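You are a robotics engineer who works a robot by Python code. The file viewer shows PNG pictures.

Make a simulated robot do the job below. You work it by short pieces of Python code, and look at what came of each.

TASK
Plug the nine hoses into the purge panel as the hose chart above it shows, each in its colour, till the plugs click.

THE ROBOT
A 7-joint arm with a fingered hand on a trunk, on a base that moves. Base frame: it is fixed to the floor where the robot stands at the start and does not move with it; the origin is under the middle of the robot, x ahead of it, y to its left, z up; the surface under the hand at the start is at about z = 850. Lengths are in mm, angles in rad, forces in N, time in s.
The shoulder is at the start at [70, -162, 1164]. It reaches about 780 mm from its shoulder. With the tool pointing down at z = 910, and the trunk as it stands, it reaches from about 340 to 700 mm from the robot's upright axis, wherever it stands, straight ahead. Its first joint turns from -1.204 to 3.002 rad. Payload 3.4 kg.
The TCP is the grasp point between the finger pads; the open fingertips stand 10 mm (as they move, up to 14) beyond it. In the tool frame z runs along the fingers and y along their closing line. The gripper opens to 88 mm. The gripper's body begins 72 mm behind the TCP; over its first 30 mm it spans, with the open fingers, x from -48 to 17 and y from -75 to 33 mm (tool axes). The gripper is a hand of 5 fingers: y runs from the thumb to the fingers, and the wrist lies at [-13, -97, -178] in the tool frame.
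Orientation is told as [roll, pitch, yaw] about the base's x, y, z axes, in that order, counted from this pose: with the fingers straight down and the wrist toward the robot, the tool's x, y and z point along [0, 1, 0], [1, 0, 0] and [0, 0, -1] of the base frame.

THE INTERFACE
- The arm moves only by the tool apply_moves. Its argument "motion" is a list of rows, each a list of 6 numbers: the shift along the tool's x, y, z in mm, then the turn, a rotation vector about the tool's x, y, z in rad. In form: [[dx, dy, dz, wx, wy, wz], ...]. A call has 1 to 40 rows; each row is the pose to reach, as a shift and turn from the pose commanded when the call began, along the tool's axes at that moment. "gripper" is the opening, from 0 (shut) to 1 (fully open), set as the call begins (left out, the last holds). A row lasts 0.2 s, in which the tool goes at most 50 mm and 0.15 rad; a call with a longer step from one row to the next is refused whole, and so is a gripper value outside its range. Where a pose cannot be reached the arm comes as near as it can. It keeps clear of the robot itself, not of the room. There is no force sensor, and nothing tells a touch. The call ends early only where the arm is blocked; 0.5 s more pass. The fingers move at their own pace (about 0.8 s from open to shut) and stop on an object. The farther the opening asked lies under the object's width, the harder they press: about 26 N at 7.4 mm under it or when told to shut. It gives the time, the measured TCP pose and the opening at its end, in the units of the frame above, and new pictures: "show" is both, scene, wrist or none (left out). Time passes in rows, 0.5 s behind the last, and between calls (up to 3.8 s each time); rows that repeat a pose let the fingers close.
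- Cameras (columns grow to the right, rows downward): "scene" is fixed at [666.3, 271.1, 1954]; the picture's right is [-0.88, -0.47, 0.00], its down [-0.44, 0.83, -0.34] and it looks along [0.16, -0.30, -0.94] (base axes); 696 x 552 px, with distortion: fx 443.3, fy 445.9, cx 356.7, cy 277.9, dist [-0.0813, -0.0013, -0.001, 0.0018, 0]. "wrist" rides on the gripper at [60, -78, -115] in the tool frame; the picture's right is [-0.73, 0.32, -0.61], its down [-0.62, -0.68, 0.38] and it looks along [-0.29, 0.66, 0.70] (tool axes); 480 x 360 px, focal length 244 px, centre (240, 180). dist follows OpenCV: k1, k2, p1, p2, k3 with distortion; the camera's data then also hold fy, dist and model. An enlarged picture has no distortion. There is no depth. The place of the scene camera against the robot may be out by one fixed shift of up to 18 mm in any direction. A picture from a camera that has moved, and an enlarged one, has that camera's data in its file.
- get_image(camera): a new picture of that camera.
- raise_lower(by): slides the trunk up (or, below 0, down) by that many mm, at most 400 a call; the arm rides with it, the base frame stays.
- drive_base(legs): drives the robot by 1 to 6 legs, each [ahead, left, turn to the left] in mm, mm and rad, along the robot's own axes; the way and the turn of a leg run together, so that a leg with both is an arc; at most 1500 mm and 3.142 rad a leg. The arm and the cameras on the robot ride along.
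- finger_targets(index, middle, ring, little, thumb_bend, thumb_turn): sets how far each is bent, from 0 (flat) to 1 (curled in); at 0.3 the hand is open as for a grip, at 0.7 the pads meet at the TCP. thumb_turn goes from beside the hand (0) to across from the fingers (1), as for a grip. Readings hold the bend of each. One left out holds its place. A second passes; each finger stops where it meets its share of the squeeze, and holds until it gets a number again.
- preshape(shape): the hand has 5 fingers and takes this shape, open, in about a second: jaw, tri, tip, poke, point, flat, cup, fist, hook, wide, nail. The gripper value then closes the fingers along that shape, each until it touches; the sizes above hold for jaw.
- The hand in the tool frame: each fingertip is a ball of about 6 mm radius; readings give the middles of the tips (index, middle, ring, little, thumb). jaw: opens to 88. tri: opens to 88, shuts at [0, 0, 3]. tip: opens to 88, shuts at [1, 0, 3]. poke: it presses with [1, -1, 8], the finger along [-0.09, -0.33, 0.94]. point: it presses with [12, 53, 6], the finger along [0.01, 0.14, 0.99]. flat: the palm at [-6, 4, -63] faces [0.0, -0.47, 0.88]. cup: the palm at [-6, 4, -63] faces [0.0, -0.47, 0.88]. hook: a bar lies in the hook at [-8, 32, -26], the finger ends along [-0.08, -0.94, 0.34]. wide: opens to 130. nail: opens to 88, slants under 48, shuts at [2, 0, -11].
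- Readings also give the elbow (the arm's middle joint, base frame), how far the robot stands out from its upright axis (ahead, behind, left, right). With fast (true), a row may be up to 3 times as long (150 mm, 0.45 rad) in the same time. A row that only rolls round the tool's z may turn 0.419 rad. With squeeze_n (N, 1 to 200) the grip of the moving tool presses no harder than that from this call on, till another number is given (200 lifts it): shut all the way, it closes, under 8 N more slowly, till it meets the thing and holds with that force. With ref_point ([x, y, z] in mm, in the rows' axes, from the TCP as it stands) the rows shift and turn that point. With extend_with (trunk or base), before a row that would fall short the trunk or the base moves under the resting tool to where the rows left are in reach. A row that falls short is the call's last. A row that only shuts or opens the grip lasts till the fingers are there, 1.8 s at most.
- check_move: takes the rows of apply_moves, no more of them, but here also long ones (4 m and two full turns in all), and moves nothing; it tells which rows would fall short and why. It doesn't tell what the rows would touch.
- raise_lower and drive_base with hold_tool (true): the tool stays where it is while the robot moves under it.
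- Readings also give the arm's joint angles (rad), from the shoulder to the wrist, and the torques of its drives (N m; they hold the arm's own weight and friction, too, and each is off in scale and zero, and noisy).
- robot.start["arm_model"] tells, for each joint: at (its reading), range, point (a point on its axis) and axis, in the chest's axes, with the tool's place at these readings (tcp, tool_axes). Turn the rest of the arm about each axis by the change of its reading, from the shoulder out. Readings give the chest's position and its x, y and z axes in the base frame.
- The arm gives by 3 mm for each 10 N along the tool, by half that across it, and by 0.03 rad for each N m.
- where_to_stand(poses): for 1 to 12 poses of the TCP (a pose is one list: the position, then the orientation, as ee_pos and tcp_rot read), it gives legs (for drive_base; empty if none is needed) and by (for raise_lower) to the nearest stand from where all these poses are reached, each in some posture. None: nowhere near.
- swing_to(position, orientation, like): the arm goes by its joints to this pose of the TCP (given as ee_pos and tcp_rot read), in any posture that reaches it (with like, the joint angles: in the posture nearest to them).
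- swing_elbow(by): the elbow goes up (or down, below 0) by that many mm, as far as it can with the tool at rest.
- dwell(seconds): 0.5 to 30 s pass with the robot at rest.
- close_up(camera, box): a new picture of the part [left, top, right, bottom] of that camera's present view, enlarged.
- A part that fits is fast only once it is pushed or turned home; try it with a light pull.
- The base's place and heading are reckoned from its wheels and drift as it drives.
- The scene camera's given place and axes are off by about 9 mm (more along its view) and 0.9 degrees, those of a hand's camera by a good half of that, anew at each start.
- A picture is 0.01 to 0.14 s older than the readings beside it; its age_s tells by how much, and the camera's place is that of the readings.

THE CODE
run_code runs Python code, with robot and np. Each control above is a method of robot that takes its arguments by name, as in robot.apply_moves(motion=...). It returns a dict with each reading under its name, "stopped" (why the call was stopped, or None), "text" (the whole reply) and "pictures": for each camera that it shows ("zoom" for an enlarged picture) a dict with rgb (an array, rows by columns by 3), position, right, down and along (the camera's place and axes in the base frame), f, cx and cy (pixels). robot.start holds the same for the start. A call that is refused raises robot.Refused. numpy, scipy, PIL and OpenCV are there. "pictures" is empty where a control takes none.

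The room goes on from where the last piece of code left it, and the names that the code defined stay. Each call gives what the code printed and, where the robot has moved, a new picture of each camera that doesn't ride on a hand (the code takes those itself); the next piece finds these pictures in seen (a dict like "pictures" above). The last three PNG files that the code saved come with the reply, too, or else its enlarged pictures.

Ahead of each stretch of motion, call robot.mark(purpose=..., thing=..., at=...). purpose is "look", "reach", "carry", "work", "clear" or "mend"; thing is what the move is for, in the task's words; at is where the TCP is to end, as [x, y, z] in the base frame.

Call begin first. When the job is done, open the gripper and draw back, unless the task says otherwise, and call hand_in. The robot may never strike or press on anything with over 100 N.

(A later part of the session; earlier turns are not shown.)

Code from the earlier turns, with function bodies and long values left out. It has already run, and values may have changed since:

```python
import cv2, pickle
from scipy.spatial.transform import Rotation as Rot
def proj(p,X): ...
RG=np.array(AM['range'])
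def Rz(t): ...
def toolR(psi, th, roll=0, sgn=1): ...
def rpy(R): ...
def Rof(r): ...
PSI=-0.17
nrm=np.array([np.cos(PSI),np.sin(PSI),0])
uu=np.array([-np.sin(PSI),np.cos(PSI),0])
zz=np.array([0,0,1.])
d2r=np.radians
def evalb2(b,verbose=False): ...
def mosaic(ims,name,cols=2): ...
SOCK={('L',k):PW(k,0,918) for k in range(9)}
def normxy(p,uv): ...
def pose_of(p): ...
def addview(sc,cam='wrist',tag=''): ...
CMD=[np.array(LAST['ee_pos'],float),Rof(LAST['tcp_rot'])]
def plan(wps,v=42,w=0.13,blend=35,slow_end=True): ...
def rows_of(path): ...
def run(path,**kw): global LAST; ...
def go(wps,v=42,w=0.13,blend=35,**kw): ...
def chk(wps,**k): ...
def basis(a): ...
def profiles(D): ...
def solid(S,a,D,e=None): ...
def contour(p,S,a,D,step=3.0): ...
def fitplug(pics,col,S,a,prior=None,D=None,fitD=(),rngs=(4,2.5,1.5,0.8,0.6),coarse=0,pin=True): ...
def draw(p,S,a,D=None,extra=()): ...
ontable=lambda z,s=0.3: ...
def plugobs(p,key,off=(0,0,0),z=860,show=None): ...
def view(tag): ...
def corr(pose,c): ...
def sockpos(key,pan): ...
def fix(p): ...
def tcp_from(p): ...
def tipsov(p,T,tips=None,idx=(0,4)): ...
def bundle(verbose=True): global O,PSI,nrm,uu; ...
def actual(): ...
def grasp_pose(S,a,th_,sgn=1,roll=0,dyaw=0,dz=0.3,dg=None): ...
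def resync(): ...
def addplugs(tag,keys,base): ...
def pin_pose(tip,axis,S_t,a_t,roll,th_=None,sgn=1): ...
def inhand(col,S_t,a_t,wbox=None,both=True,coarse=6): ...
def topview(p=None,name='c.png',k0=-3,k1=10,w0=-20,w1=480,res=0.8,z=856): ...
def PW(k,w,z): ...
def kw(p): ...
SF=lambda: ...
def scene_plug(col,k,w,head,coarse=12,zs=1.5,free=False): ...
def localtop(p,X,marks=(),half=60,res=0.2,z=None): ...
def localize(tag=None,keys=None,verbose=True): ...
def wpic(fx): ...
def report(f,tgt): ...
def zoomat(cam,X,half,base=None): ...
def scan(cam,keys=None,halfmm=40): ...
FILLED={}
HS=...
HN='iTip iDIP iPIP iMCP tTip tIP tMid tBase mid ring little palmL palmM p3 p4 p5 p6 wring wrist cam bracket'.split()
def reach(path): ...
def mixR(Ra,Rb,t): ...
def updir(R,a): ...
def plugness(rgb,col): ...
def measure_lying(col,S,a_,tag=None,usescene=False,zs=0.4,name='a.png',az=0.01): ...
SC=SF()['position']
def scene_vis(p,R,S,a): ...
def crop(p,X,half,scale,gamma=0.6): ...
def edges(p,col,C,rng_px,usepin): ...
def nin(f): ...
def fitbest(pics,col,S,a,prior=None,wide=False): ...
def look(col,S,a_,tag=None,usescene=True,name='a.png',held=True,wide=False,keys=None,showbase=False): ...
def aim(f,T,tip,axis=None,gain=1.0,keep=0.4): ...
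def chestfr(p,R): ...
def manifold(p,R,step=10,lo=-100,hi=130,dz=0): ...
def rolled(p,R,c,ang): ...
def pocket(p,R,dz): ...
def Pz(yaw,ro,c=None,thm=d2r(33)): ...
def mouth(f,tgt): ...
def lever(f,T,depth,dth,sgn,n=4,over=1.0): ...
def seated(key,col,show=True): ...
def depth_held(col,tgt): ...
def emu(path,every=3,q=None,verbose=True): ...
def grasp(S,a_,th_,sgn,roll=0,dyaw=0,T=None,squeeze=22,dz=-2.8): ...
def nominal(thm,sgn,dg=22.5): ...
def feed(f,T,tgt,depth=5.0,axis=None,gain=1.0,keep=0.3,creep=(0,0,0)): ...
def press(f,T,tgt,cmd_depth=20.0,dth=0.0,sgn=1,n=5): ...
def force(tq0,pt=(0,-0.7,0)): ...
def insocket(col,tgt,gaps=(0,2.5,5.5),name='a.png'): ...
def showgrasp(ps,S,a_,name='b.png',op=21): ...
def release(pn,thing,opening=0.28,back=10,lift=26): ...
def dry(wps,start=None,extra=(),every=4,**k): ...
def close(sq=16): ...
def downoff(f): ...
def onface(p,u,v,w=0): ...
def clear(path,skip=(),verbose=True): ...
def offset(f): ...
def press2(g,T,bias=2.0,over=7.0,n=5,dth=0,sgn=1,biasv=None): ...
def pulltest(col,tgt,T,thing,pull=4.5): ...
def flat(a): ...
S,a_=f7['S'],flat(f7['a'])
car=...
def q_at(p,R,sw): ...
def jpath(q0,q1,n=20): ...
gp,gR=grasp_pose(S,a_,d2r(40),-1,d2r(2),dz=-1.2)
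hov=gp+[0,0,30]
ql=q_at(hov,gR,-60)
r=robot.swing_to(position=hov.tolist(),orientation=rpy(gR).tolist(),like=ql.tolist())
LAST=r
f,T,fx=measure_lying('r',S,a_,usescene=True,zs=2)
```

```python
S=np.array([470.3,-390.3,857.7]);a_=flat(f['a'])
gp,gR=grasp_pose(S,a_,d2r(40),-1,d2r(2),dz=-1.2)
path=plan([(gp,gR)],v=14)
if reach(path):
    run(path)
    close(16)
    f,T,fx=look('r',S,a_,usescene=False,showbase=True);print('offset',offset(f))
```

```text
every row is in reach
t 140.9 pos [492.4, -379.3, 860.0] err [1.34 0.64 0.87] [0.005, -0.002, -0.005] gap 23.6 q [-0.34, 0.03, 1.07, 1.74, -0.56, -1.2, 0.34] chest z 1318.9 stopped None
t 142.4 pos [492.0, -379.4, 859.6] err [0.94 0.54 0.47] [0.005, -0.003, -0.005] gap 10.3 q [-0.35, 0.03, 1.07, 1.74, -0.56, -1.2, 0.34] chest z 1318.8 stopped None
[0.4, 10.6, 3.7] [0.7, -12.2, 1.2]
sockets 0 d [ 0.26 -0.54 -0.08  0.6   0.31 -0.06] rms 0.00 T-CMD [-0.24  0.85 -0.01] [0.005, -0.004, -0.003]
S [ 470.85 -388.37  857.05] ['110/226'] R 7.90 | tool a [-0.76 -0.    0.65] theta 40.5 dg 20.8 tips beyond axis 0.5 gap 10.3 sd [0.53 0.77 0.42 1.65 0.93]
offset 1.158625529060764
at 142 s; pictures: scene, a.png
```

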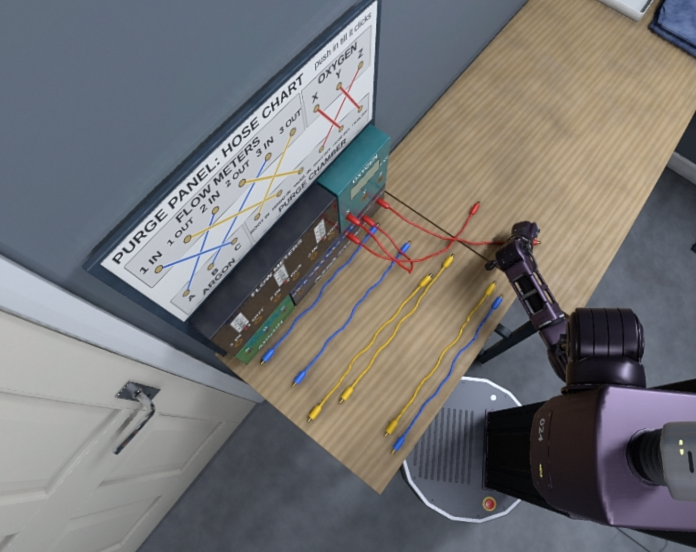

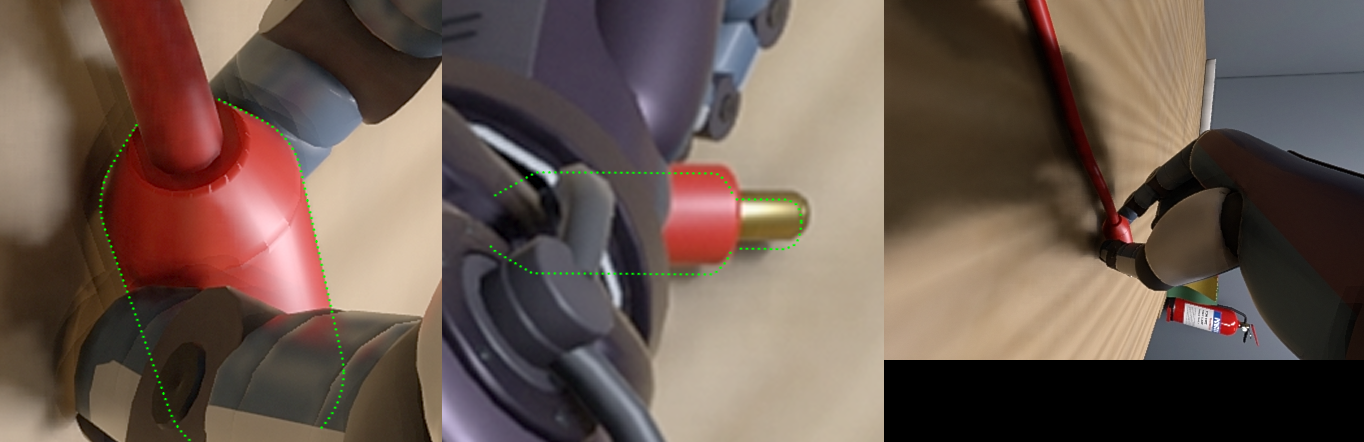

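```python
tgt=SOCK[('U',1)]
def tipat(P,head,roll,f=None,sgn=-1,up=0):
    ax=Rz(d2r(head))@nrm;ax=ax*np.cos(d2r(up))+zz*np.sin(d2r(up))
    return pin_pose(P,ax,f['St'],f['at'],d2r(roll),f['theta'],sgn)
fm=nominal(d2r(38),-1,21)
for ro in(-48,):
    end=tipat(tgt-12*nrm,0,ro,fm)
    manifold(*tipat(tgt+12*nrm,0,ro,fm),step=15,lo=-90,hi=60)
    wps=[(CMD[0]+[0,0,32],CMD[1]),tipat(PW(-3.8,295,910),-90,0,fm),tipat(PW(-2.8,125,970),-35,-25,fm),tipat(PW(-0.2,55,1025),0,ro,fm),end]
    path,ok=dry(wps,extra=[tipat(tgt+12*nrm,0,ro,fm),tipat(tgt+20*nrm,0,ro,fm)],every=3)
    clear([tipat(tgt+12*nrm,0,ro,fm)])
```

```text
-76 [ 0.32  0.47  0.48  1.63  0.18 -1.62 -2.  ] -0.20 elbow z 1072
  -61 [ 0.24  0.63  0.33  1.63  0.35 -1.56 -1.8 ] -0.15 elbow z 1089
  -46 [ 0.18  0.8   0.18  1.63  0.51 -1.48 -1.62] -0.06 elbow z 1117
  -31 [ 0.16  0.98 -0.    1.63  0.65 -1.36 -1.44] 0.05 elbow z 1153
  -16 [ 0.2   1.15 -0.23  1.63  0.77 -1.23 -1.28] 0.18 elbow z 1195
   -1 [ 0.42  1.31 -0.64  1.63  0.87 -1.08 -1.13] 0.33 elbow z 1241
   14 [ 1.15  1.4  -1.55  1.63  0.95 -0.92 -0.98] 0.49 elbow z 1287
   29 [ 1.91  1.31 -2.48  1.63  1.02 -0.75 -0.83] 0.08 elbow z 1330
   44 [ 2.14  1.16 -2.9   1.63  1.05 -0.58 -0.66] -0.33 elbow z 1366
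   59 [ 2.18  0.98 -3.13  1.63  1.01 -0.4  -0.44] -0.57 elbow z 1395
25 rows {'panel': (35.0, 24, 'little'), 'table': (32.2, 0, 'tIP'), 'plugs': (18.1, 24, 'ring', ('U', 2))}
every row is in reach
  row 3 [-0.46  0.08  1.05  1.86 -0.36 -1.17  0.17] err 0.0 swivel -53
  row 6 [-0.65  0.2   0.99  1.83 -0.04 -0.92 -0.  ] err 0.0 swivel -36
  row 9 [-0.87  0.41  0.9   1.75  0.29 -0.67 -0.18] err 0.0 swivel -17
  row 12 [-1.02  0.67  0.83  1.72  0.55 -0.63 -0.4 ] err 0.0 swivel -3
  row 15 [-1.08  0.9   0.83  1.63  0.94 -0.64 -0.86] err 0.0 swivel 3
  row 18 [-1.09  1.07  0.82  1.68  1.02 -0.76 -1.09] err 0.0 swivel 5
  row 21 [-1.09  1.27  0.77  1.82  0.92 -0.9  -1.12] err 0.0 swivel 8
  row 24 [-1.1   1.7   0.57  1.77  0.92 -0.82 -0.82] err 0.0 swivel 25
  row 25 [-1.1   1.78  0.52  1.74  0.94 -0.78 -0.74] err 0.0 swivel 29
1 rows {'panel': (11.0, 0, 'little'), 'table': (146.9, 0, 'iDIP'), 'plugs': (6.7, 0, 'iPIP', ('U', 2))}
at 142 s; pictures: scene
```

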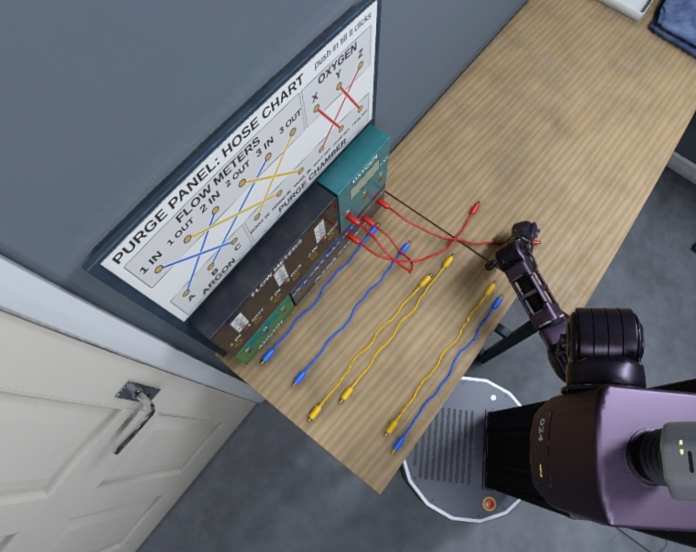

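```python
for th_ in (32,38):
  fm=nominal(d2r(th_),-1,21)
  for ro in(-44,-50,-56,-62):
    P=tipat(tgt+12*nrm,0,ro,fm);w=clear([P],verbose=False)
    C=P[0]+HS[:,:3]@P[1].T;v=C-SOCK[('U',2)];t=np.clip(-v@nrm,45,120);d=np.linalg.norm(v+np.outer(t,nrm),axis=1)-3-HS[:,3]
    print(th_,ro,w['panel'],w['plugs'],'hose',d.min().round(1),HN[d.argmin()],'vis',scene_vis(*tipat(tgt-12*nrm,0,ro,fm),tgt-24*nrm,nrm))
fm=nominal(d2r(38),-1,21)
ro=-52
wps=[(CMD[0]+[0,0,32],CMD[1]),tipat(PW(-3.6,290,912),-90,-3,fm),tipat(PW(-2.3,125,975),-35,-28,fm),tipat(PW(0.0,55,1025),0,ro,fm),tipat(tgt-12*nrm,0,ro,fm)]
path,ok=dry(wps,extra=[tipat(tgt+12*nrm,0,ro,fm),tipat(tgt+22*nrm,0,ro,fm)],every=3)
```

```text
32 -44 (np.float64(5.0), 0, 'little') (np.float64(4.5), 0, 'iPIP', ('U', 2)) hose 9.3 iMCP vis [13.  3. -6.]
32 -50 (np.float64(5.0), 0, 'little') (np.float64(4.8), 0, 'iPIP', ('U', 2)) hose 2.9 iMCP vis [14.  4. -4.]
32 -56 (np.float64(5.0), 0, 'little') (np.float64(3.0), 0, 'palmM', ('U', 2)) hose -3.5 iMCP vis [12.  3. -5.]
32 -62 (np.float64(5.0), 0, 'little') (np.float64(-3.2), 0, 'palmM', ('U', 2)) hose -9.6 iMCP vis [15.  7. -1.]
38 -44 (np.float64(11.0), 0, 'little') (np.float64(6.3), 0, 'iPIP', ('U', 2)) hose 7.3 iMCP vis [17. 12.  6.]
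38 -50 (np.float64(11.0), 0, 'little') (np.float64(7.1), 0, 'iPIP', ('U', 2)) hose 1.6 iMCP vis [22. 16.  9.]
38 -56 (np.float64(11.0), 0, 'little') (np.float64(2.8), 0, 'palmM', ('U', 2)) hose -3.6 iMCP vis [27. 18. 10.]
38 -62 (np.float64(11.0), 0, 'little') (np.float64(-2.7), 0, 'palmM', ('U', 2)) hose -6.8 iMCP vis [29. 19. 11.]
25 rows {'panel': (35.0, 24, 'little'), 'table': (32.2, 0, 'tIP'), 'plugs': (15.0, 24, 'ring', ('U', 2))}
every row is in reach
  row 3 [-0.45  0.08  1.04  1.87 -0.37 -1.19  0.16] err 0.0 swivel -54
  row 6 [-0.62  0.2   0.98  1.86 -0.05 -0.99 -0.03] err 0.0 swivel -39
  row 9 [-0.82  0.39  0.91  1.8   0.28 -0.8  -0.22] err 0.0 swivel -21
  row 12 [-0.94  0.64  0.82  1.8   0.49 -0.79 -0.41] err 0.0 swivel -10
  row 15 [-1.03  0.89  0.81  1.75  0.78 -0.78 -0.72] err 0.0 swivel -1
  row 18 [-1.05  1.09  0.78  1.77  0.88 -0.86 -0.94] err 0.0 swivel 3
  row 21 [-1.05  1.31  0.7   1.87  0.83 -0.97 -0.99] err 0.0 swivel 9
  row 24 [-1.07  1.76  0.49  1.78  0.88 -0.86 -0.74] err 0.0 swivel 29
  row 25 [-1.08  1.86  0.44  1.75  0.9  -0.81 -0.67] err 0.0 swivel 34
at 142 s; pictures: scene
```

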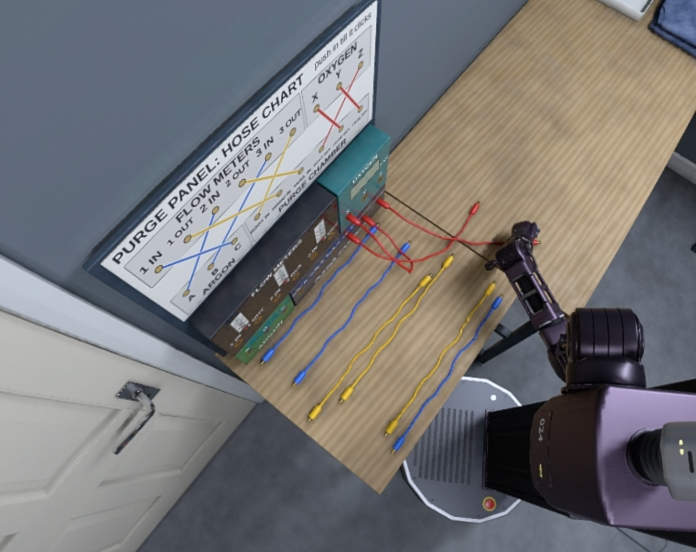

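```python
fm=nominal(d2r(37),-1,21)
ro=-46
wps=[(CMD[0]+[0,0,32],CMD[1]),tipat(PW(-3.6,290,915),-90,-3,fm),tipat(PW(-2.3,125,980),-35,-26,fm),tipat(PW(0.0,58,1025),0,ro,fm),tipat(tgt-13*nrm,0,ro,fm)]
path,ok=dry(wps,extra=[tipat(tgt+12*nrm,0,ro,fm),tipat(tgt+22*nrm,0,ro,fm)],every=30)
if ok:
    robot.mark(purpose='carry',thing='red hose plug to socket Y',at=wps[-1][0].round().tolist())
    run(path)
    TQ0=np.array(LAST['joint torques'])
    f,T,fx=look('r',fm,None,'U1a',wide=True,showbase=True);report(f,tgt);print('offset',offset(f))
```

```text
25 rows {'panel': (35.0, 24, 'little'), 'table': (32.0, 0, 'tIP'), 'plugs': (18.1, 24, 'iPIP', ('U', 2))}
every row is in reach
  row 25 [-1.07  1.78  0.5   1.74  0.98 -0.76 -0.77] err 0.0 swivel 29
t 148.8 pos [866.3, -200.2, 1014.4] err [ 2.14 -0.18 -0.49] [0.001, 0.0, -0.002] gap 10.8 q [-0.9, 1.88, 0.22, 1.74, 0.98, -0.66, -0.64] chest z 1317.1 stopped None
sockets 7 d [ 0.1  -0.2  -0.7  -0.78  0.22 -0.46] rms 0.08 T-CMD [ 2.7  -0.99 -2.06] [0.003, -0.0, -0.002]
S [ 889.5  -204.38 1011.71] ['99/229', '40/88'] R 7.97 | tool a [-0.84  0.08  0.53] theta 32.2 dg 21.8 tips beyond axis 0.3 gap 10.8 sd [0.41 0.17 0.43 0.38 0.93]
tip from socket: left 3.59 up -2.15 depth -10.06 | axis left 6.6 up -0.1 deg
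offset 0.7453041161907891
at 149 s; pictures: scene, a.png
```

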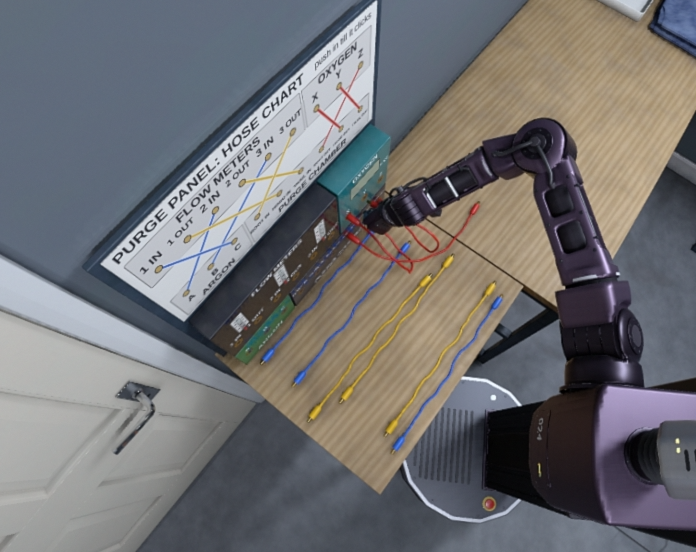

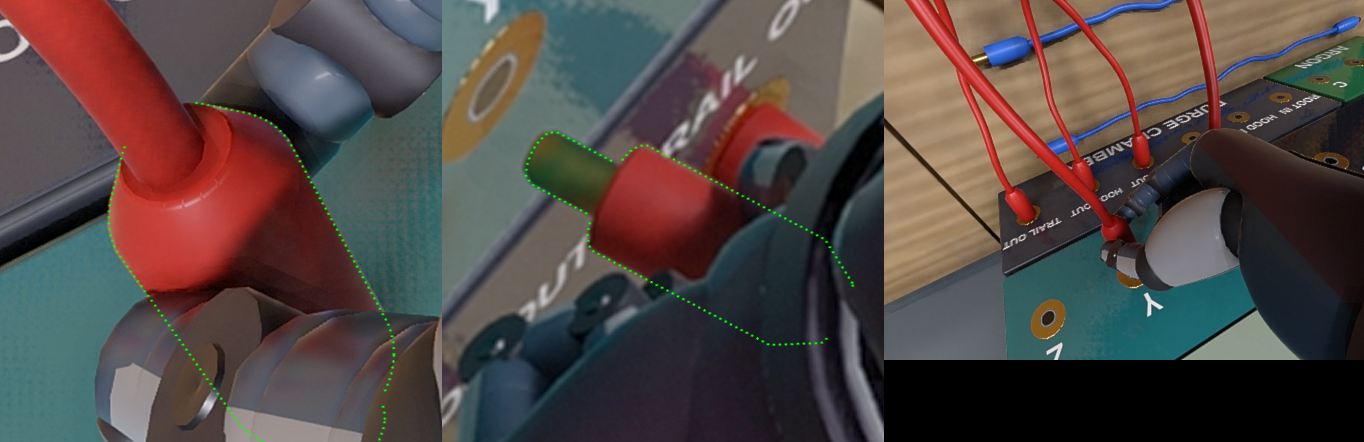

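```python
path=feed(f,T,tgt,6,keep=0.5)
clear(path)
if reach(path):
    robot.mark(purpose='work',thing='red hose plug into socket Y',at=path[-1][0].round().tolist())
    run(path)
    g,T=insocket('r',tgt,gaps=(3,6,9,12))
```

```text
5 rows {'panel': (12.7, 4, 'little'), 'table': (149.0, 4, 'iDIP'), 'plugs': (3.8, 4, 'iPIP', ('U', 2))}
every row is in reach
t 150.3 pos [880.7, -202.1, 1015.0] err [-0.71  0.7  -0.95] [0.002, 0.003, -0.002] gap 9.9 q [-1.0, 1.97, 0.28, 1.66, 1.06, -0.66, -0.55] chest z 1318.4 stopped None
gap 9.24 lean left -0.9 up 1.3 ['96/237', '16/87'] dg 20.7 lag [ 0.17 -0.38  1.76] F [ 6.01 -1.18 -2.16] [ 1.6 11.   3.3] [ -0.1 -11.5   1.9]
at 150 s; pictures: scene, a.png
```

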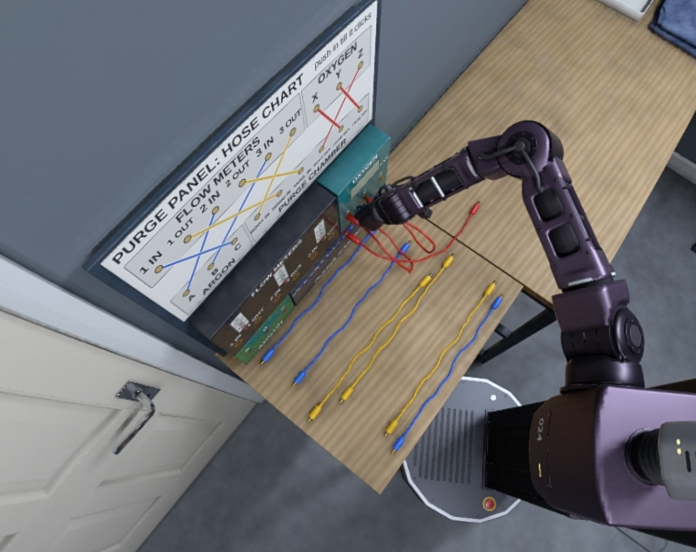

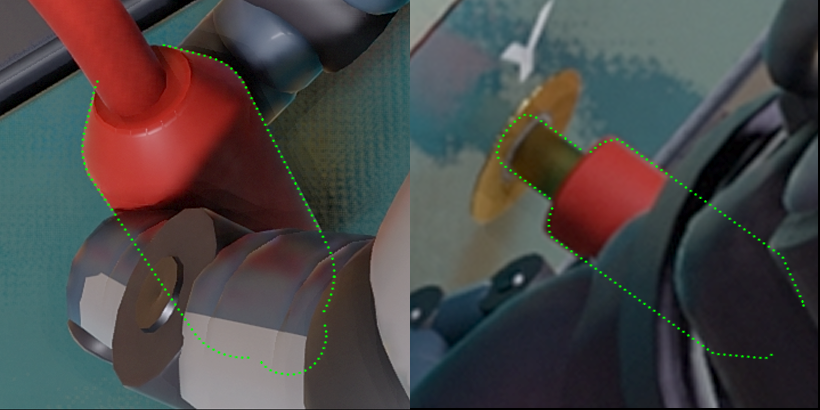

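```python
path=press2(g,T,bias=2,over=9.5,n=6)
clear(path)
if reach(path):
    robot.mark(purpose='work',thing='press red hose plug home in socket Y',at=path[-1][0].round().tolist())
    run(path)
    g,T=insocket('r',tgt,gaps=(0,2.5,5.5))
```

```text
6 rows {'panel': (-6.3, 5, 'little'), 'table': (150.1, 0, 'iDIP'), 'plugs': (3.6, 5, 'iMCP', ('U', 2))}
every row is in reach
t 151.9 pos [892.9, -206.0, 1018.1] err [-6.98  1.95 -0.03] [0.005, 0.01, -0.004] gap 8.5 q [-1.03, 2.01, 0.29, 1.57, 1.17, -0.61, -0.63] chest z 1316.9 stopped None
gap 4.05 lean left 3.0 up -2.0 ['106/238', '1/85'] dg 15.7 lag [ 7.54 -0.16  1.2 ] F [24.53 -6.44 -3.14] [ 2.4 11.   4. ] [  2.8 -10.1   1.6]
at 152 s; pictures: scene, a.png
```

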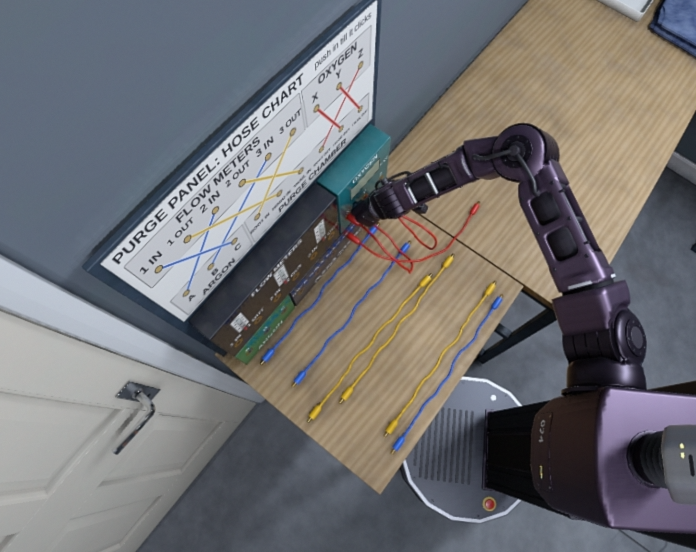

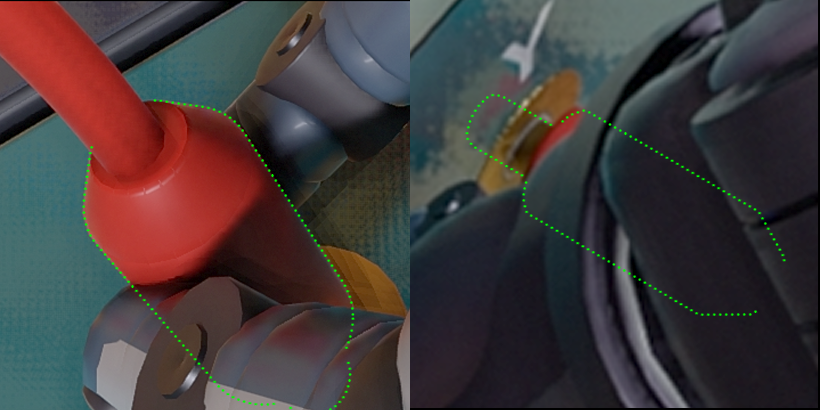

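```python
fx,T=localize();base=wpic(fx)
ps=fix(zoomat('scene',tgt-12*nrm,58,SF()))
clear([T])
mosaic([crop(ps,tgt-15*nrm,110,2.5,0.6),base],'a.png')
print(LAST['bend'],LAST['fingertips'])
print('theta',np.degrees(np.arctan2(g['at'][2],abs(g['at'][0]))),g['at'],g['St'],offset(g))
print('tool y',[T[1][:,1]@v for v in(nrm,uu,zz)],'tool z',[T[1][:,2]@v for v in(nrm,uu,zz)])
tips=np.array(LAST['fingertips'])
for t in tips: d=T[0]+T[1]@t-tgt;print(np.array([d@nrm,d@uu,d[2]]))
```

```text
sockets 5 d [ 0.2   0.87 -1.27 -0.24  1.12  0.13] rms 0.01 T-CMD [-7.41  1.47 -1.2 ] [0.005, 0.009, -0.004]
1 rows {'panel': (0.7, 0, 'little'), 'table': (150.1, 0, 'iDIP'), 'plugs': (4.9, 0, 'iPIP', ('U', 2))}
[0.64, 1.0, 1.0, 1.0, 0.66, 1.0] [[2.4, 11.0, 4.0], [-7.0, -2.4, -49.2], [-21.2, -3.8, -55.3], [-30.0, -4.3, -59.5], [2.8, -10.1, 1.6]]
theta 30.971516012246607 [-0.85  0.14  0.51] [-11.15   2.56  10.06] 0.19797168658767184
tool y [np.float64(0.07758268468220468), np.float64(0.692306483386203), np.float64(-0.7174959323843342)] tool z [np.float64(0.5242394737107678), np.float64(-0.6403770063891139), np.float64(-0.5612610736463891)]
[-18.07   4.86  -8.04]
[-39.03  32.78  35.32]
[-30.29  40.44  45.6 ]
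[-25.07  45.71  51.95]
[-21.31  -8.34   8.29]
at 152 s; pictures: a.png
```

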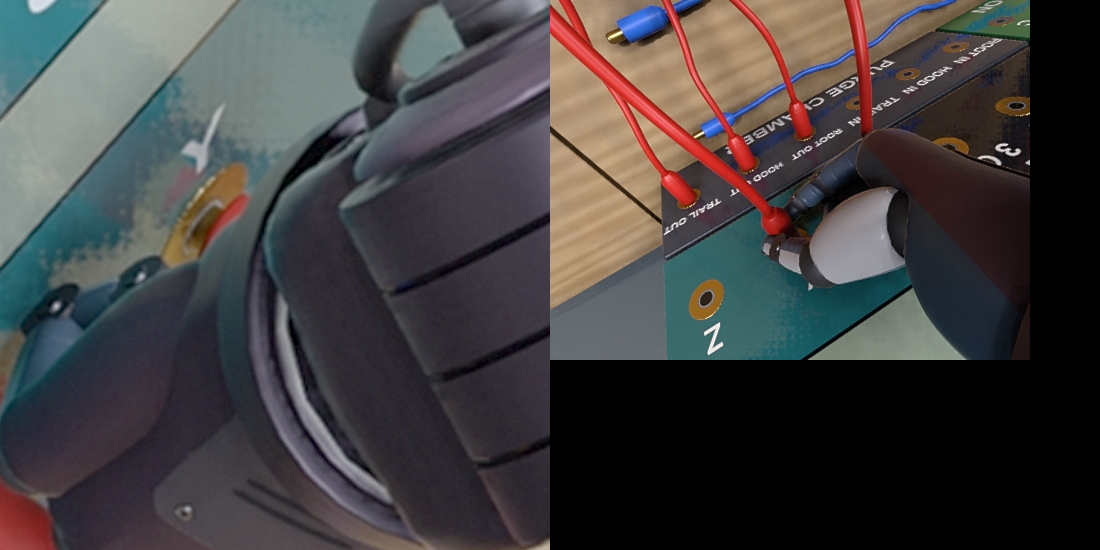

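```python
path=lever(g,T,12.3-g['gap']-6.0,d2r(10),-1,n=3,over=1.4)
clear(path);clear([(path[-1][0]+12*nrm,path[-1][1])])
if reach(path+[(path[-1][0]+12*nrm,path[-1][1])]):
    robot.mark(purpose='work',thing='straighten red hose plug in socket Y',at=path[-1][0].round().tolist())
    run(path)
    g,T=insocket('r',tgt,gaps=(2.5,4,5.5));print('theta',np.degrees(np.arctan2(g['at'][2],abs(g['at'][0]))),offset(g));clear([T])
```

```text
3 rows {'panel': (-1.0, 0, 'little'), 'table': (148.9, 2, 'iDIP'), 'plugs': (4.1, 0, 'iMCP', ('U', 2))}
1 rows {'panel': (-4.4, 0, 'iTip'), 'table': (148.9, 0, 'iDIP'), 'plugs': (0.3, 0, 'iMCP', ('U', 2))}
every row is in reach
t 153.0 pos [890.7, -205.9, 1016.3] err [-3.03 -0.77 -0.8 ] [0.002, 0.006, -0.006] gap 8.6 q [-1.02, 1.91, 0.3, 1.69, 0.77, -0.61, -0.46] chest z 1322.0 stopped None
gap 2.63 lean left 2.9 up -0.2 ['94/215', '17/86'] dg 15.8 lag [1.57 1.57 1.5 ] F [ 9.22 -0.85 -1.03] [ 0.7 10.8  3.5] [  1.1 -11.1   2.1]
theta 39.808325657654066 0.5279788926929092
1 rows {'panel': (9.1, 0, 'iTip'), 'table': (147.5, 0, 'iDIP'), 'plugs': (7.9, 0, 'iPIP', ('U', 2))}
at 153 s; pictures: scene, a.png
```

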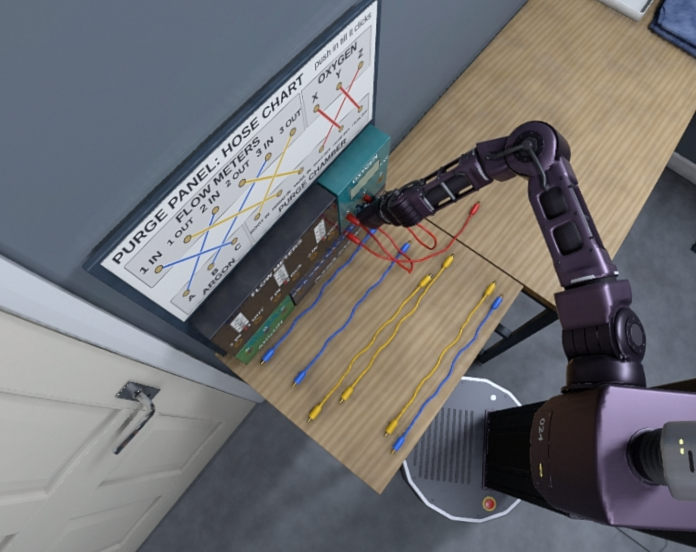

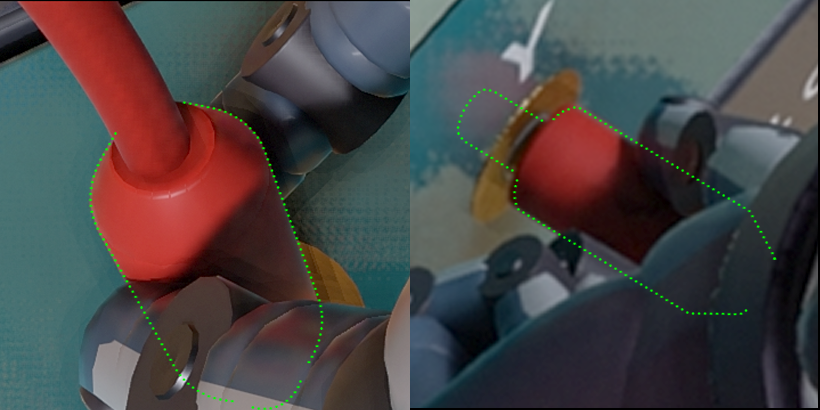

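```python
path=press2(g,T,bias=0,over=6.5,n=4)
clear(path)
robot.mark(purpose='work',thing='press red hose plug home in socket Y',at=path[-1][0].round().tolist())
run(path)
g,T=insocket('r',tgt,gaps=(-0.5,1,2.5));print('theta',np.degrees(np.arctan2(g['at'][2],abs(g['at'][0]))),offset(g));clear([T])
```

```text
4 rows {'panel': (-0.5, 3, 'iTip'), 'table': (148.9, 3, 'iDIP'), 'plugs': (2.2, 3, 'iMCP', ('U', 2))}
t 154.3 pos [896.6, -204.4, 1015.4] err [-5.25  1.09 -1.63] [0.002, 0.006, -0.006] gap 10.0 q [-1.05, 1.94, 0.31, 1.66, 0.79, -0.59, -0.45] chest z 1321.1 stopped None
gap 0.16 lean left 0.8 up -0.0 ['101/218', '19/85'] dg 15.0 lag [5.51 0.55 2.77] F [18.88 -0.2  -3.92] [1.7 8.5 3.1] [  2.5 -11.8   2.9]
theta 41.14069705878217 0.3556119035891756
1 rows {'panel': (5.0, 0, 'iTip'), 'table': (146.1, 0, 'iDIP'), 'plugs': (4.8, 0, 'iMCP', ('U', 2))}
at 154 s; pictures: scene, a.png
```

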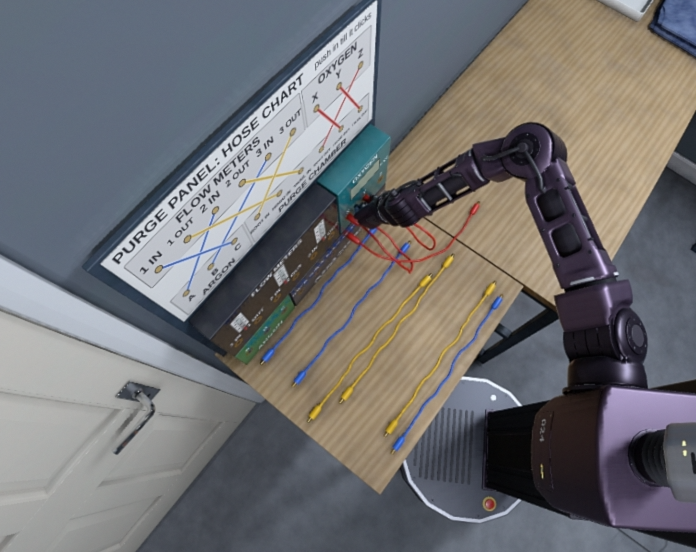

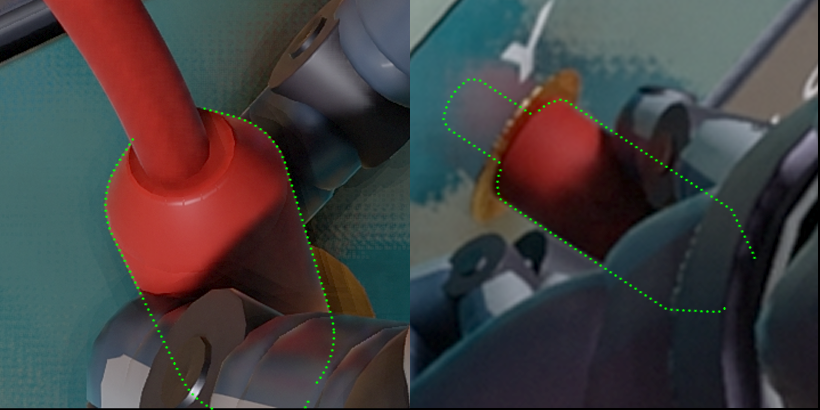

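```python
mosaic([seated(('U',1),'r'),seated(('U',2),'r'),seated(('L',0),'r')],'a.png',cols=3)
```

```text
('U', 1) r shoulder gap -0.91 yaw 1.2 ['22/85']
('U', 2) r shoulder gap -1.20 yaw -0.5 ['44/89']
('L', 0) r shoulder gap 0.50 yaw -0.0 ['0/80']
at 154 s; pictures: a.png
```

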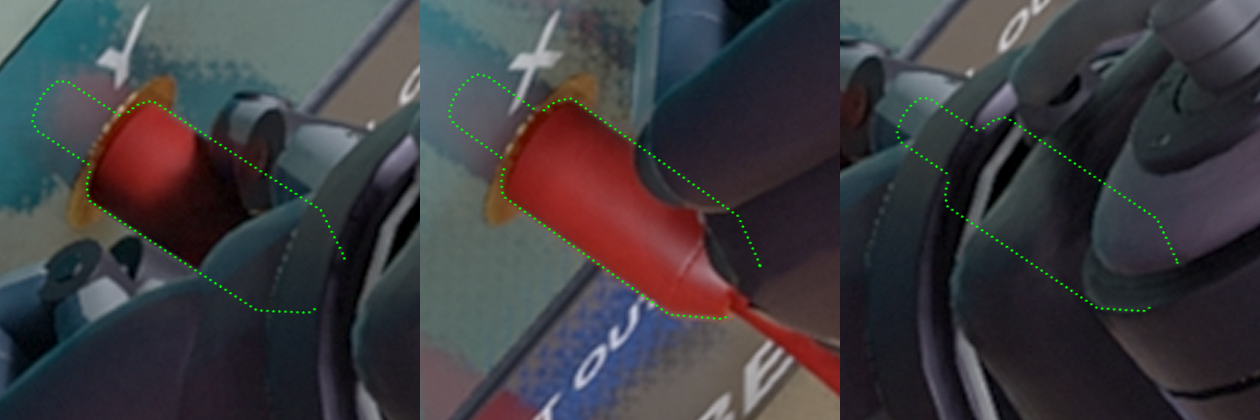

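```python
pn,g=pulltest('r',tgt,T,'red hose plug in socket Y')
mosaic([seated(('U',1),'r')],'b.png',cols=1)
R0_=CMD[1].copy();ud=updir(R0_,nrm);print([ud@v for v in(nrm,uu,zz)])
for back,lift in((10,26),(25,20),(30,12)):
    clear([(pn+s*lift*ud-s*back*nrm,R0_) for s in np.arange(0,1.01,0.2)])
f4,p4=scene_plug('r',-2.91,211,-85,zs=1.5);print(f4['S'])
```

```text
t 155.2 pos [893.5, -203.4, 1013.5] err [ 3.57  0.56 -0.76] [0.002, 0.0, -0.004] gap 8.5 q [-1.0, 1.94, 0.24, 1.7, 0.73, -0.59, -0.39] chest z 1319.2 stopped None
gap 0.18 lean left 0.7 up 0.5 ['91/213', '23/85'] dg 16.7 lag [-3.68  0.34  1.14] F [-3.7   1.15 -0.8 ] [1.7 8.5 3.1] [ -0.2 -12.9   3.3]
('U', 1) r shoulder gap -0.79 yaw 0.4 ['29/85']
[np.float64(8.06748543489423e-17), np.float64(0.771016891004623), np.float64(0.6368146934435208)]
6 rows {'panel': (7.0, 0, 'iTip'), 'table': (146.1, 0, 'iDIP'), 'plugs': (-6.1, 4, 'iPIP', ('U', 2))}
6 rows {'panel': (7.0, 0, 'iTip'), 'table': (146.1, 0, 'iDIP'), 'plugs': (0.3, 3, 'iPIP', ('U', 2))}
6 rows {'panel': (7.0, 0, 'iTip'), 'table': (146.1, 0, 'iDIP'), 'plugs': (3.6, 2, 'iPIP', ('U', 2))}
r S [ 660.44 -419.63  856.65] kw [ -2.91 210.84] head -85.2 [-0.09 -1.   -0.  ] ['68/68']
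[ 660.44 -419.63  856.65]
at 155 s; pictures: scene, a.png, b.png
```

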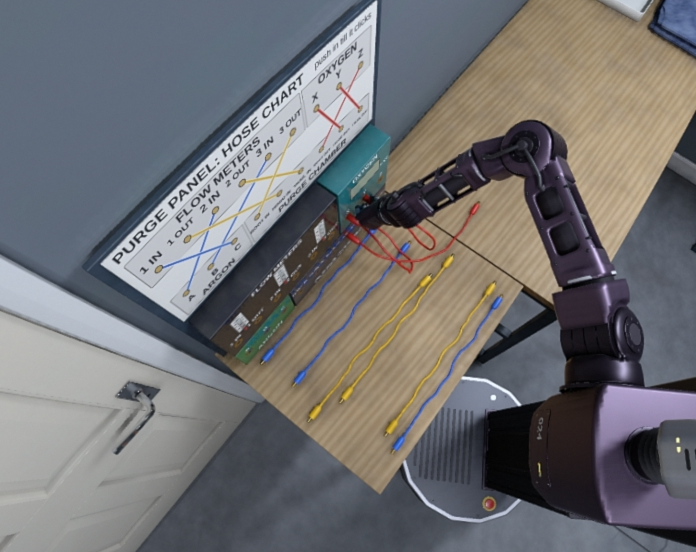

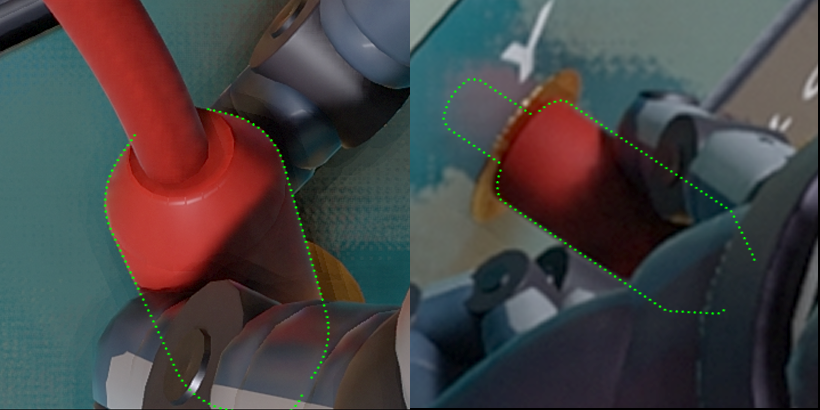

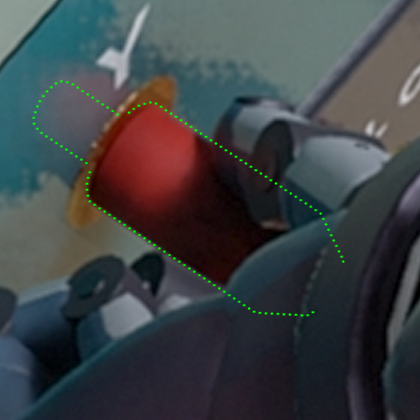

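```python
FILLED[('U',1)]='r'
S=f4['S'].copy();S[2]=857.5;S=S+(SC-S)/(SC-S)[2]*0  # keep
d=(SC-f4['S']);S=f4['S']+d/d[2]*(857.4-f4['S'][2]);a_=flat(f4['a']);print(S)
gp,gR=grasp_pose(S,a_,d2r(42),-1,0,dz=-1.0)
out=[(pn,R0_),(pn-3*nrm+1*ud,R0_),(pn-12*nrm+5*ud,R0_),(pn-26*nrm+10*ud+3*zz,R0_),(pn-40*nrm+17*ud+16*zz,R0_)]
clear(out,skip=[('U',1)])
save=[c.copy() for c in CMD];CMD[0],CMD[1]=out[-1]
wps=[(PW(0.7,100,1075),toolR(PSI+d2r(-15),d2r(42),d2r(-38),-1)),(PW(-1.6,175,1040),toolR(PSI+d2r(-60),d2r(42),d2r(-12),-1)),(gp+[0,0,60],gR),(gp+[0,0,22],gR)]
path=out+plan(wps);CMD[0],CMD[1]=save
clear(path,skip=[('U',1)]);reach(path+[(gp,gR)]);emu(path,3)
manifold(gp,gR,step=15,lo=-80,hi=50)
```

```text
[ 660.45 -419.16  857.4 ]
5 rows {'panel': (7.0, 0, 'iTip'), 'table': (146.1, 0, 'iDIP'), 'plugs': (3.5, 2, 'iPIP', ('U', 2))}
21 rows {'panel': (7.0, 0, 'iTip'), 'table': (34.1, 20, 'iDIP'), 'plugs': (3.5, 2, 'iPIP', ('U', 2))}
every row is in reach
  row 3 [-0.97  1.9   0.24  1.75  0.71 -0.64 -0.4 ] err 0.0 swivel 40
  row 6 [-0.55  1.68  0.07  1.96  0.77 -0.89 -0.58] err 0.0 swivel 22
  row 9 [ 0.09  1.94 -0.76  2.09  0.69 -0.66 -0.03] err 0.0 swivel 41
  row 12 [ 0.38  1.97 -1.19  2.1   0.37 -0.62  0.48] err 0.0 swivel 46
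  row 15 [ 0.64  2.   -1.55  2.06  0.12 -0.63  0.93] err 0.0 swivel 49
  row 18 [ 0.82  1.8  -1.98  1.88 -0.18 -0.87  1.52] err 0.0 swivel 60
  row 21 [ 0.76  1.53 -2.17  1.63 -0.23 -0.97  1.93] err 0.0 swivel 77
  -76 [-0.14  0.13  1.21  1.54  0.21 -0.68 -1.02] 0.53 elbow z 1018
  -61 [-0.29  0.2   1.04  1.54  0.13 -0.64 -0.7 ] 0.60 elbow z 1030
  -46 [-0.43  0.3   0.87  1.54  0.04 -0.63 -0.37] 0.70 elbow z 1050
  -31 [-0.56  0.41  0.71  1.54 -0.06 -0.63 -0.04] 0.59 elbow z 1075
  -16 [-0.67  0.55  0.56  1.54 -0.15 -0.65  0.29] 0.48 elbow z 1105
   -1 [-0.77  0.7   0.42  1.54 -0.22 -0.69  0.6 ] 0.38 elbow z 1137
   14 [-0.85  0.86  0.27  1.54 -0.27 -0.73  0.89] 0.30 elbow z 1169
   29 [-0.91  1.02  0.12  1.54 -0.29 -0.79  1.16] 0.25 elbow z 1200
   44 [-0.91  1.19 -0.08  1.54 -0.3  -0.85  1.42] 0.24 elbow z 1226
at 155 s; pictures: scene
```

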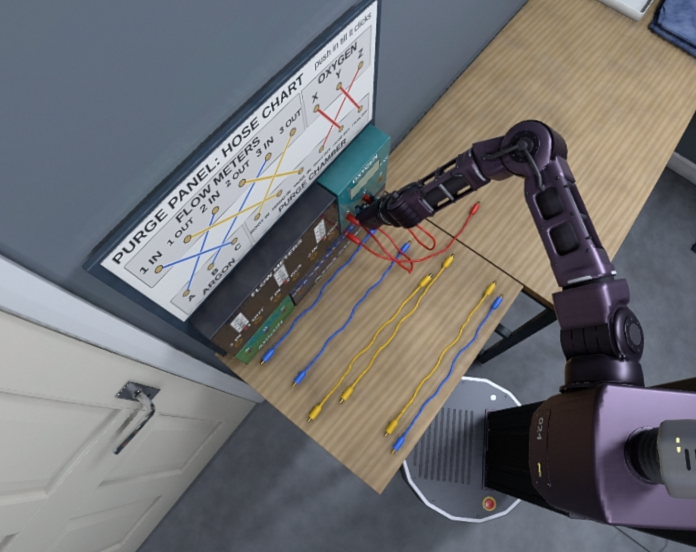

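```python
HL=395
def bez(A,da,B,db,L=HL,sag=25,n=60):
    t=np.linspace(0,1,n)[:,None]
    def cur(m):
        P=(1-t)**3*A+3*(1-t)**2*t*(A+m*da)+3*(1-t)*t**2*(B+m*db)+t**3*B-sag*np.sin(np.pi*t)**2*zz
        P[:,2]=np.maximum(P[:,2],853);return P
    lo,hi=0,600
    for _ in range(25):
        m=(lo+hi)/2
        if np.linalg.norm(np.diff(cur(m),axis=0),axis=1).sum()>L:hi=m
        else:lo=m
    return cur(m)
def arc(a,b,**k): return bez(SOCK[a]-34*nrm,-nrm,SOCK[b]-34*nrm,-nrm,**k)
HOSES={'r2':arc(('L',1),('U',2)),'r7':arc(('L',0),('U',1))}
def hclear(path,H=None,skip=()):
    H=H or HOSES;o={}
    for n_,C_ in H.items():
        if n_ in skip: continue
        best=(1e9,)
        for i,(p,R) in enumerate(path):
            C=p+HS[:,:3]@R.T;d=np.linalg.norm(C[:,None]-C_[None],axis=2).min(1)-HS[:,3]-3;j=d.argmin()
            if d[j]<best[0]:best=(round(float(d[j]),1),i,HN[j])
        o[n_]=best
    print('hoses',o)
def drawH(p,H=None):
    im=np.asarray(p['rgb']).astype(np.uint8).copy()
    for C_ in (H or HOSES).values():
        for u,v in proj(p,C_):cv2.circle(im,(int(u),int(v)),1,(0,255,0),-1)
    return im
ps=fix(robot.close_up(camera='scene',box=[320,170,500,312])['pictures']['zoom'])
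fx,T=localize(verbose=False)
mosaic([drawH(ps),drawH(wpic(fx))],'a.png')
out2=out+[(pn-55*nrm+14*ud+42*zz,R0_)]
q1=emu(out2,10)
for hz,sw in((45,-15),(45,0),(70,-10)):
    ql=q_at(gp+[0,0,hz],gR,sw);pa,el=jpath(q1,ql,12);print(hz,sw,ql);clear(pa);hclear(pa)
    print(np.array([np.r_[kw(p),p[2]] for (p,R) in pa]).round(1).tolist())
```

```text
row 6 [-0.31  1.65 -0.1   2.02  0.77 -0.96 -0.66] err 0.0 swivel 19
45 -15 [-0.76  0.57  0.66  1.71 -0.03 -0.76  0.2 ]
12 rows {'panel': (45.0, 3, 'iTip'), 'table': (57.1, 11, 'iDIP'), 'plugs': (-3.1, 3, 'iTip', ('U', 1))}
hoses {'r2': (13.7, 2, 'iPIP'), 'r7': (-8.1, 6, 'iMCP')}
[[1.3, 67.3, 1053.0], [1.2, 63.6, 1041.3], [1.1, 61.5, 1029.5], [0.9, 61.6, 1017.3], [0.7, 64.4, 1004.6], [0.4, 70.6, 991.1], [-0.0, 80.7, 976.8], [-0.5, 95.5, 961.9], [-1.0, 115.6, 946.6], [-1.5, 141.5, 931.5], [-2.0, 173.6, 917.1], [-2.5, 212.1, 904.0]]
45 0 [-0.89  0.72  0.54  1.71 -0.09 -0.77  0.51]
12 rows {'panel': (54.3, 2, 'iTip'), 'table': (57.1, 11, 'iDIP'), 'plugs': (5.1, 2, 'iTip', ('U', 1))}
hoses {'r2': (11.8, 3, 'iMCP'), 'r7': (-7.2, 4, 'mid')}
[[1.2, 69.8, 1050.0], [1.1, 68.8, 1035.0], [1.0, 69.4, 1020.0], [0.8, 72.2, 1005.0], [0.5, 77.2, 990.0], [0.2, 85.1, 975.2], [-0.1, 96.1, 960.6], [-0.6, 110.8, 946.5], [-1.0, 129.4, 933.4], [-1.5, 152.4, 921.6], [-2.0, 179.9, 911.6], [-2.5, 212.1, 904.0]]
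70 -10 [-0.84  0.62  0.68  1.79  0.02 -0.82  0.25]
12 rows {'panel': (53.7, 2, 'iTip'), 'table': (82.1, 11, 'iDIP'), 'plugs': (5.7, 3, 'iTip', ('U', 1))}
hoses {'r2': (11.2, 2, 'iPIP'), 'r7': (-3.7, 6, 'iMCP')}
[[1.3, 69.9, 1052.1], [1.2, 68.5, 1039.8], [1.2, 68.5, 1027.7], [1.0, 70.2, 1015.8], [0.7, 74.2, 1003.8], [0.4, 80.9, 991.7], [0.1, 91.0, 979.6], [-0.4, 105.1, 967.5], [-0.9, 123.8, 955.9], [-1.4, 147.6, 945.2], [-2.0, 177.0, 936.0], [-2.5, 212.1, 929.0]]
at 155 s; pictures: a.png
```

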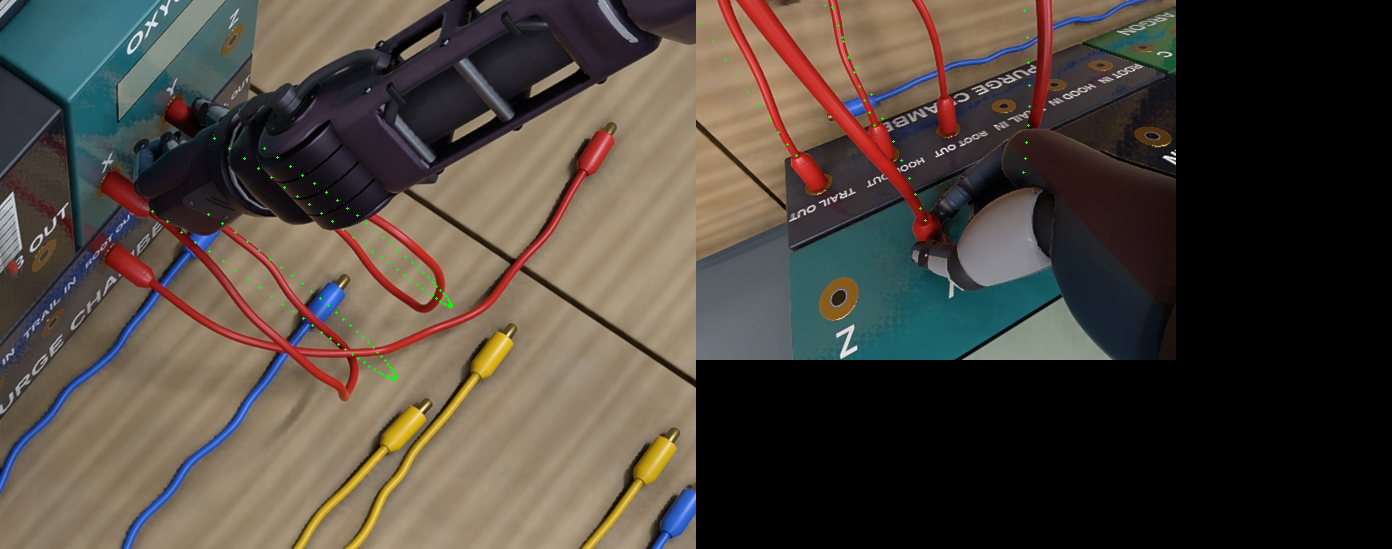

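```python
HL=380
HOSES={'r2':arc(('L',1),('U',2),L=HL),'r7':arc(('L',0),('U',1),L=HL)}
save=[c.copy() for c in CMD];CMD[0],CMD[1]=out[-1]
wps=[(PW(0.9,85,1070),toolR(PSI+d2r(-8),d2r(42),d2r(-42),-1)),(PW(-1.3,150,1040),toolR(PSI+d2r(-35),d2r(42),d2r(-30),-1))]
path=out+plan(wps);CMD[0],CMD[1]=save
clear(path,skip=[('U',1)]);hclear(path[5:]);reach(path);q1=emu(path,3)
for hz,sw in((35,-15),(35,0)):
    ql=q_at(gp+[0,0,hz],gR,sw);pa,el=jpath(q1,ql,12);print(hz,sw,ql);clear(pa);hclear(pa)
    print(np.array([np.r_[kw(p),p[2]] for (p,R) in pa]).round(1).tolist())
```

```text
12 rows {'panel': (7.0, 0, 'iTip'), 'table': (146.1, 0, 'iDIP'), 'plugs': (3.5, 2, 'iPIP', ('U', 2))}
hoses {'r2': (30.5, 0, 'iPIP'), 'r7': (21.9, 0, 'iTip')}
every row is in reach
  row 3 [-0.97  1.9   0.24  1.75  0.71 -0.64 -0.4 ] err 0.0 swivel 40
  row 6 [-0.44  1.65  0.    1.97  0.8  -0.92 -0.65] err 0.0 swivel 20
  row 9 [ 0.11  1.95 -0.87  2.03  0.68 -0.56 -0.09] err 0.0 swivel 45
  row 12 [ 0.35  1.99 -1.25  1.97  0.49 -0.43  0.23] err 0.0 swivel 52
35 -15 [-0.74  0.56  0.63  1.67 -0.05 -0.74  0.22]
12 rows {'panel': (44.2, 6, 'iTip'), 'table': (47.1, 11, 'iDIP'), 'plugs': (-0.9, 5, 'little', ('U', 2))}
hoses {'r2': (-10.3, 4, 'ring'), 'r7': (-7.5, 8, 'p4')}
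[[-0.5, 120.3, 1019.9], [0.3, 99.5, 1001.9], [1.0, 85.3, 987.2], [1.5, 75.6, 975.8], [1.8, 68.8, 966.7], [1.9, 64.4, 958.4], [1.7, 63.5, 949.4], [1.3, 68.2, 938.3], [0.6, 81.9, 925.3], [-0.3, 108.4, 911.6], [-1.4, 151.0, 899.8], [-2.5, 212.1, 894.0]]
35 0 [-0.86  0.71  0.52  1.67 -0.12 -0.75  0.53]
12 rows {'panel': (67.7, 5, 'iTip'), 'table': (44.6, 10, 'iDIP'), 'plugs': (17.5, 5, 'palmL', ('U', 2))}
hoses {'r2': (-11.4, 3, 'iMCP'), 'r7': (-12.5, 2, 'mid')}
[[-0.6, 124.9, 1019.6], [0.0, 107.7, 999.5], [0.6, 96.7, 981.0], [1.1, 90.3, 964.7], [1.3, 86.9, 950.6], [1.4, 86.1, 937.9], [1.3, 88.2, 926.1], [0.9, 94.6, 914.6], [0.3, 107.7, 903.8], [-0.5, 130.0, 895.1], [-1.5, 164.1, 890.7], [-2.5, 212.1, 894.0]]
at 155 s; pictures: scene
```

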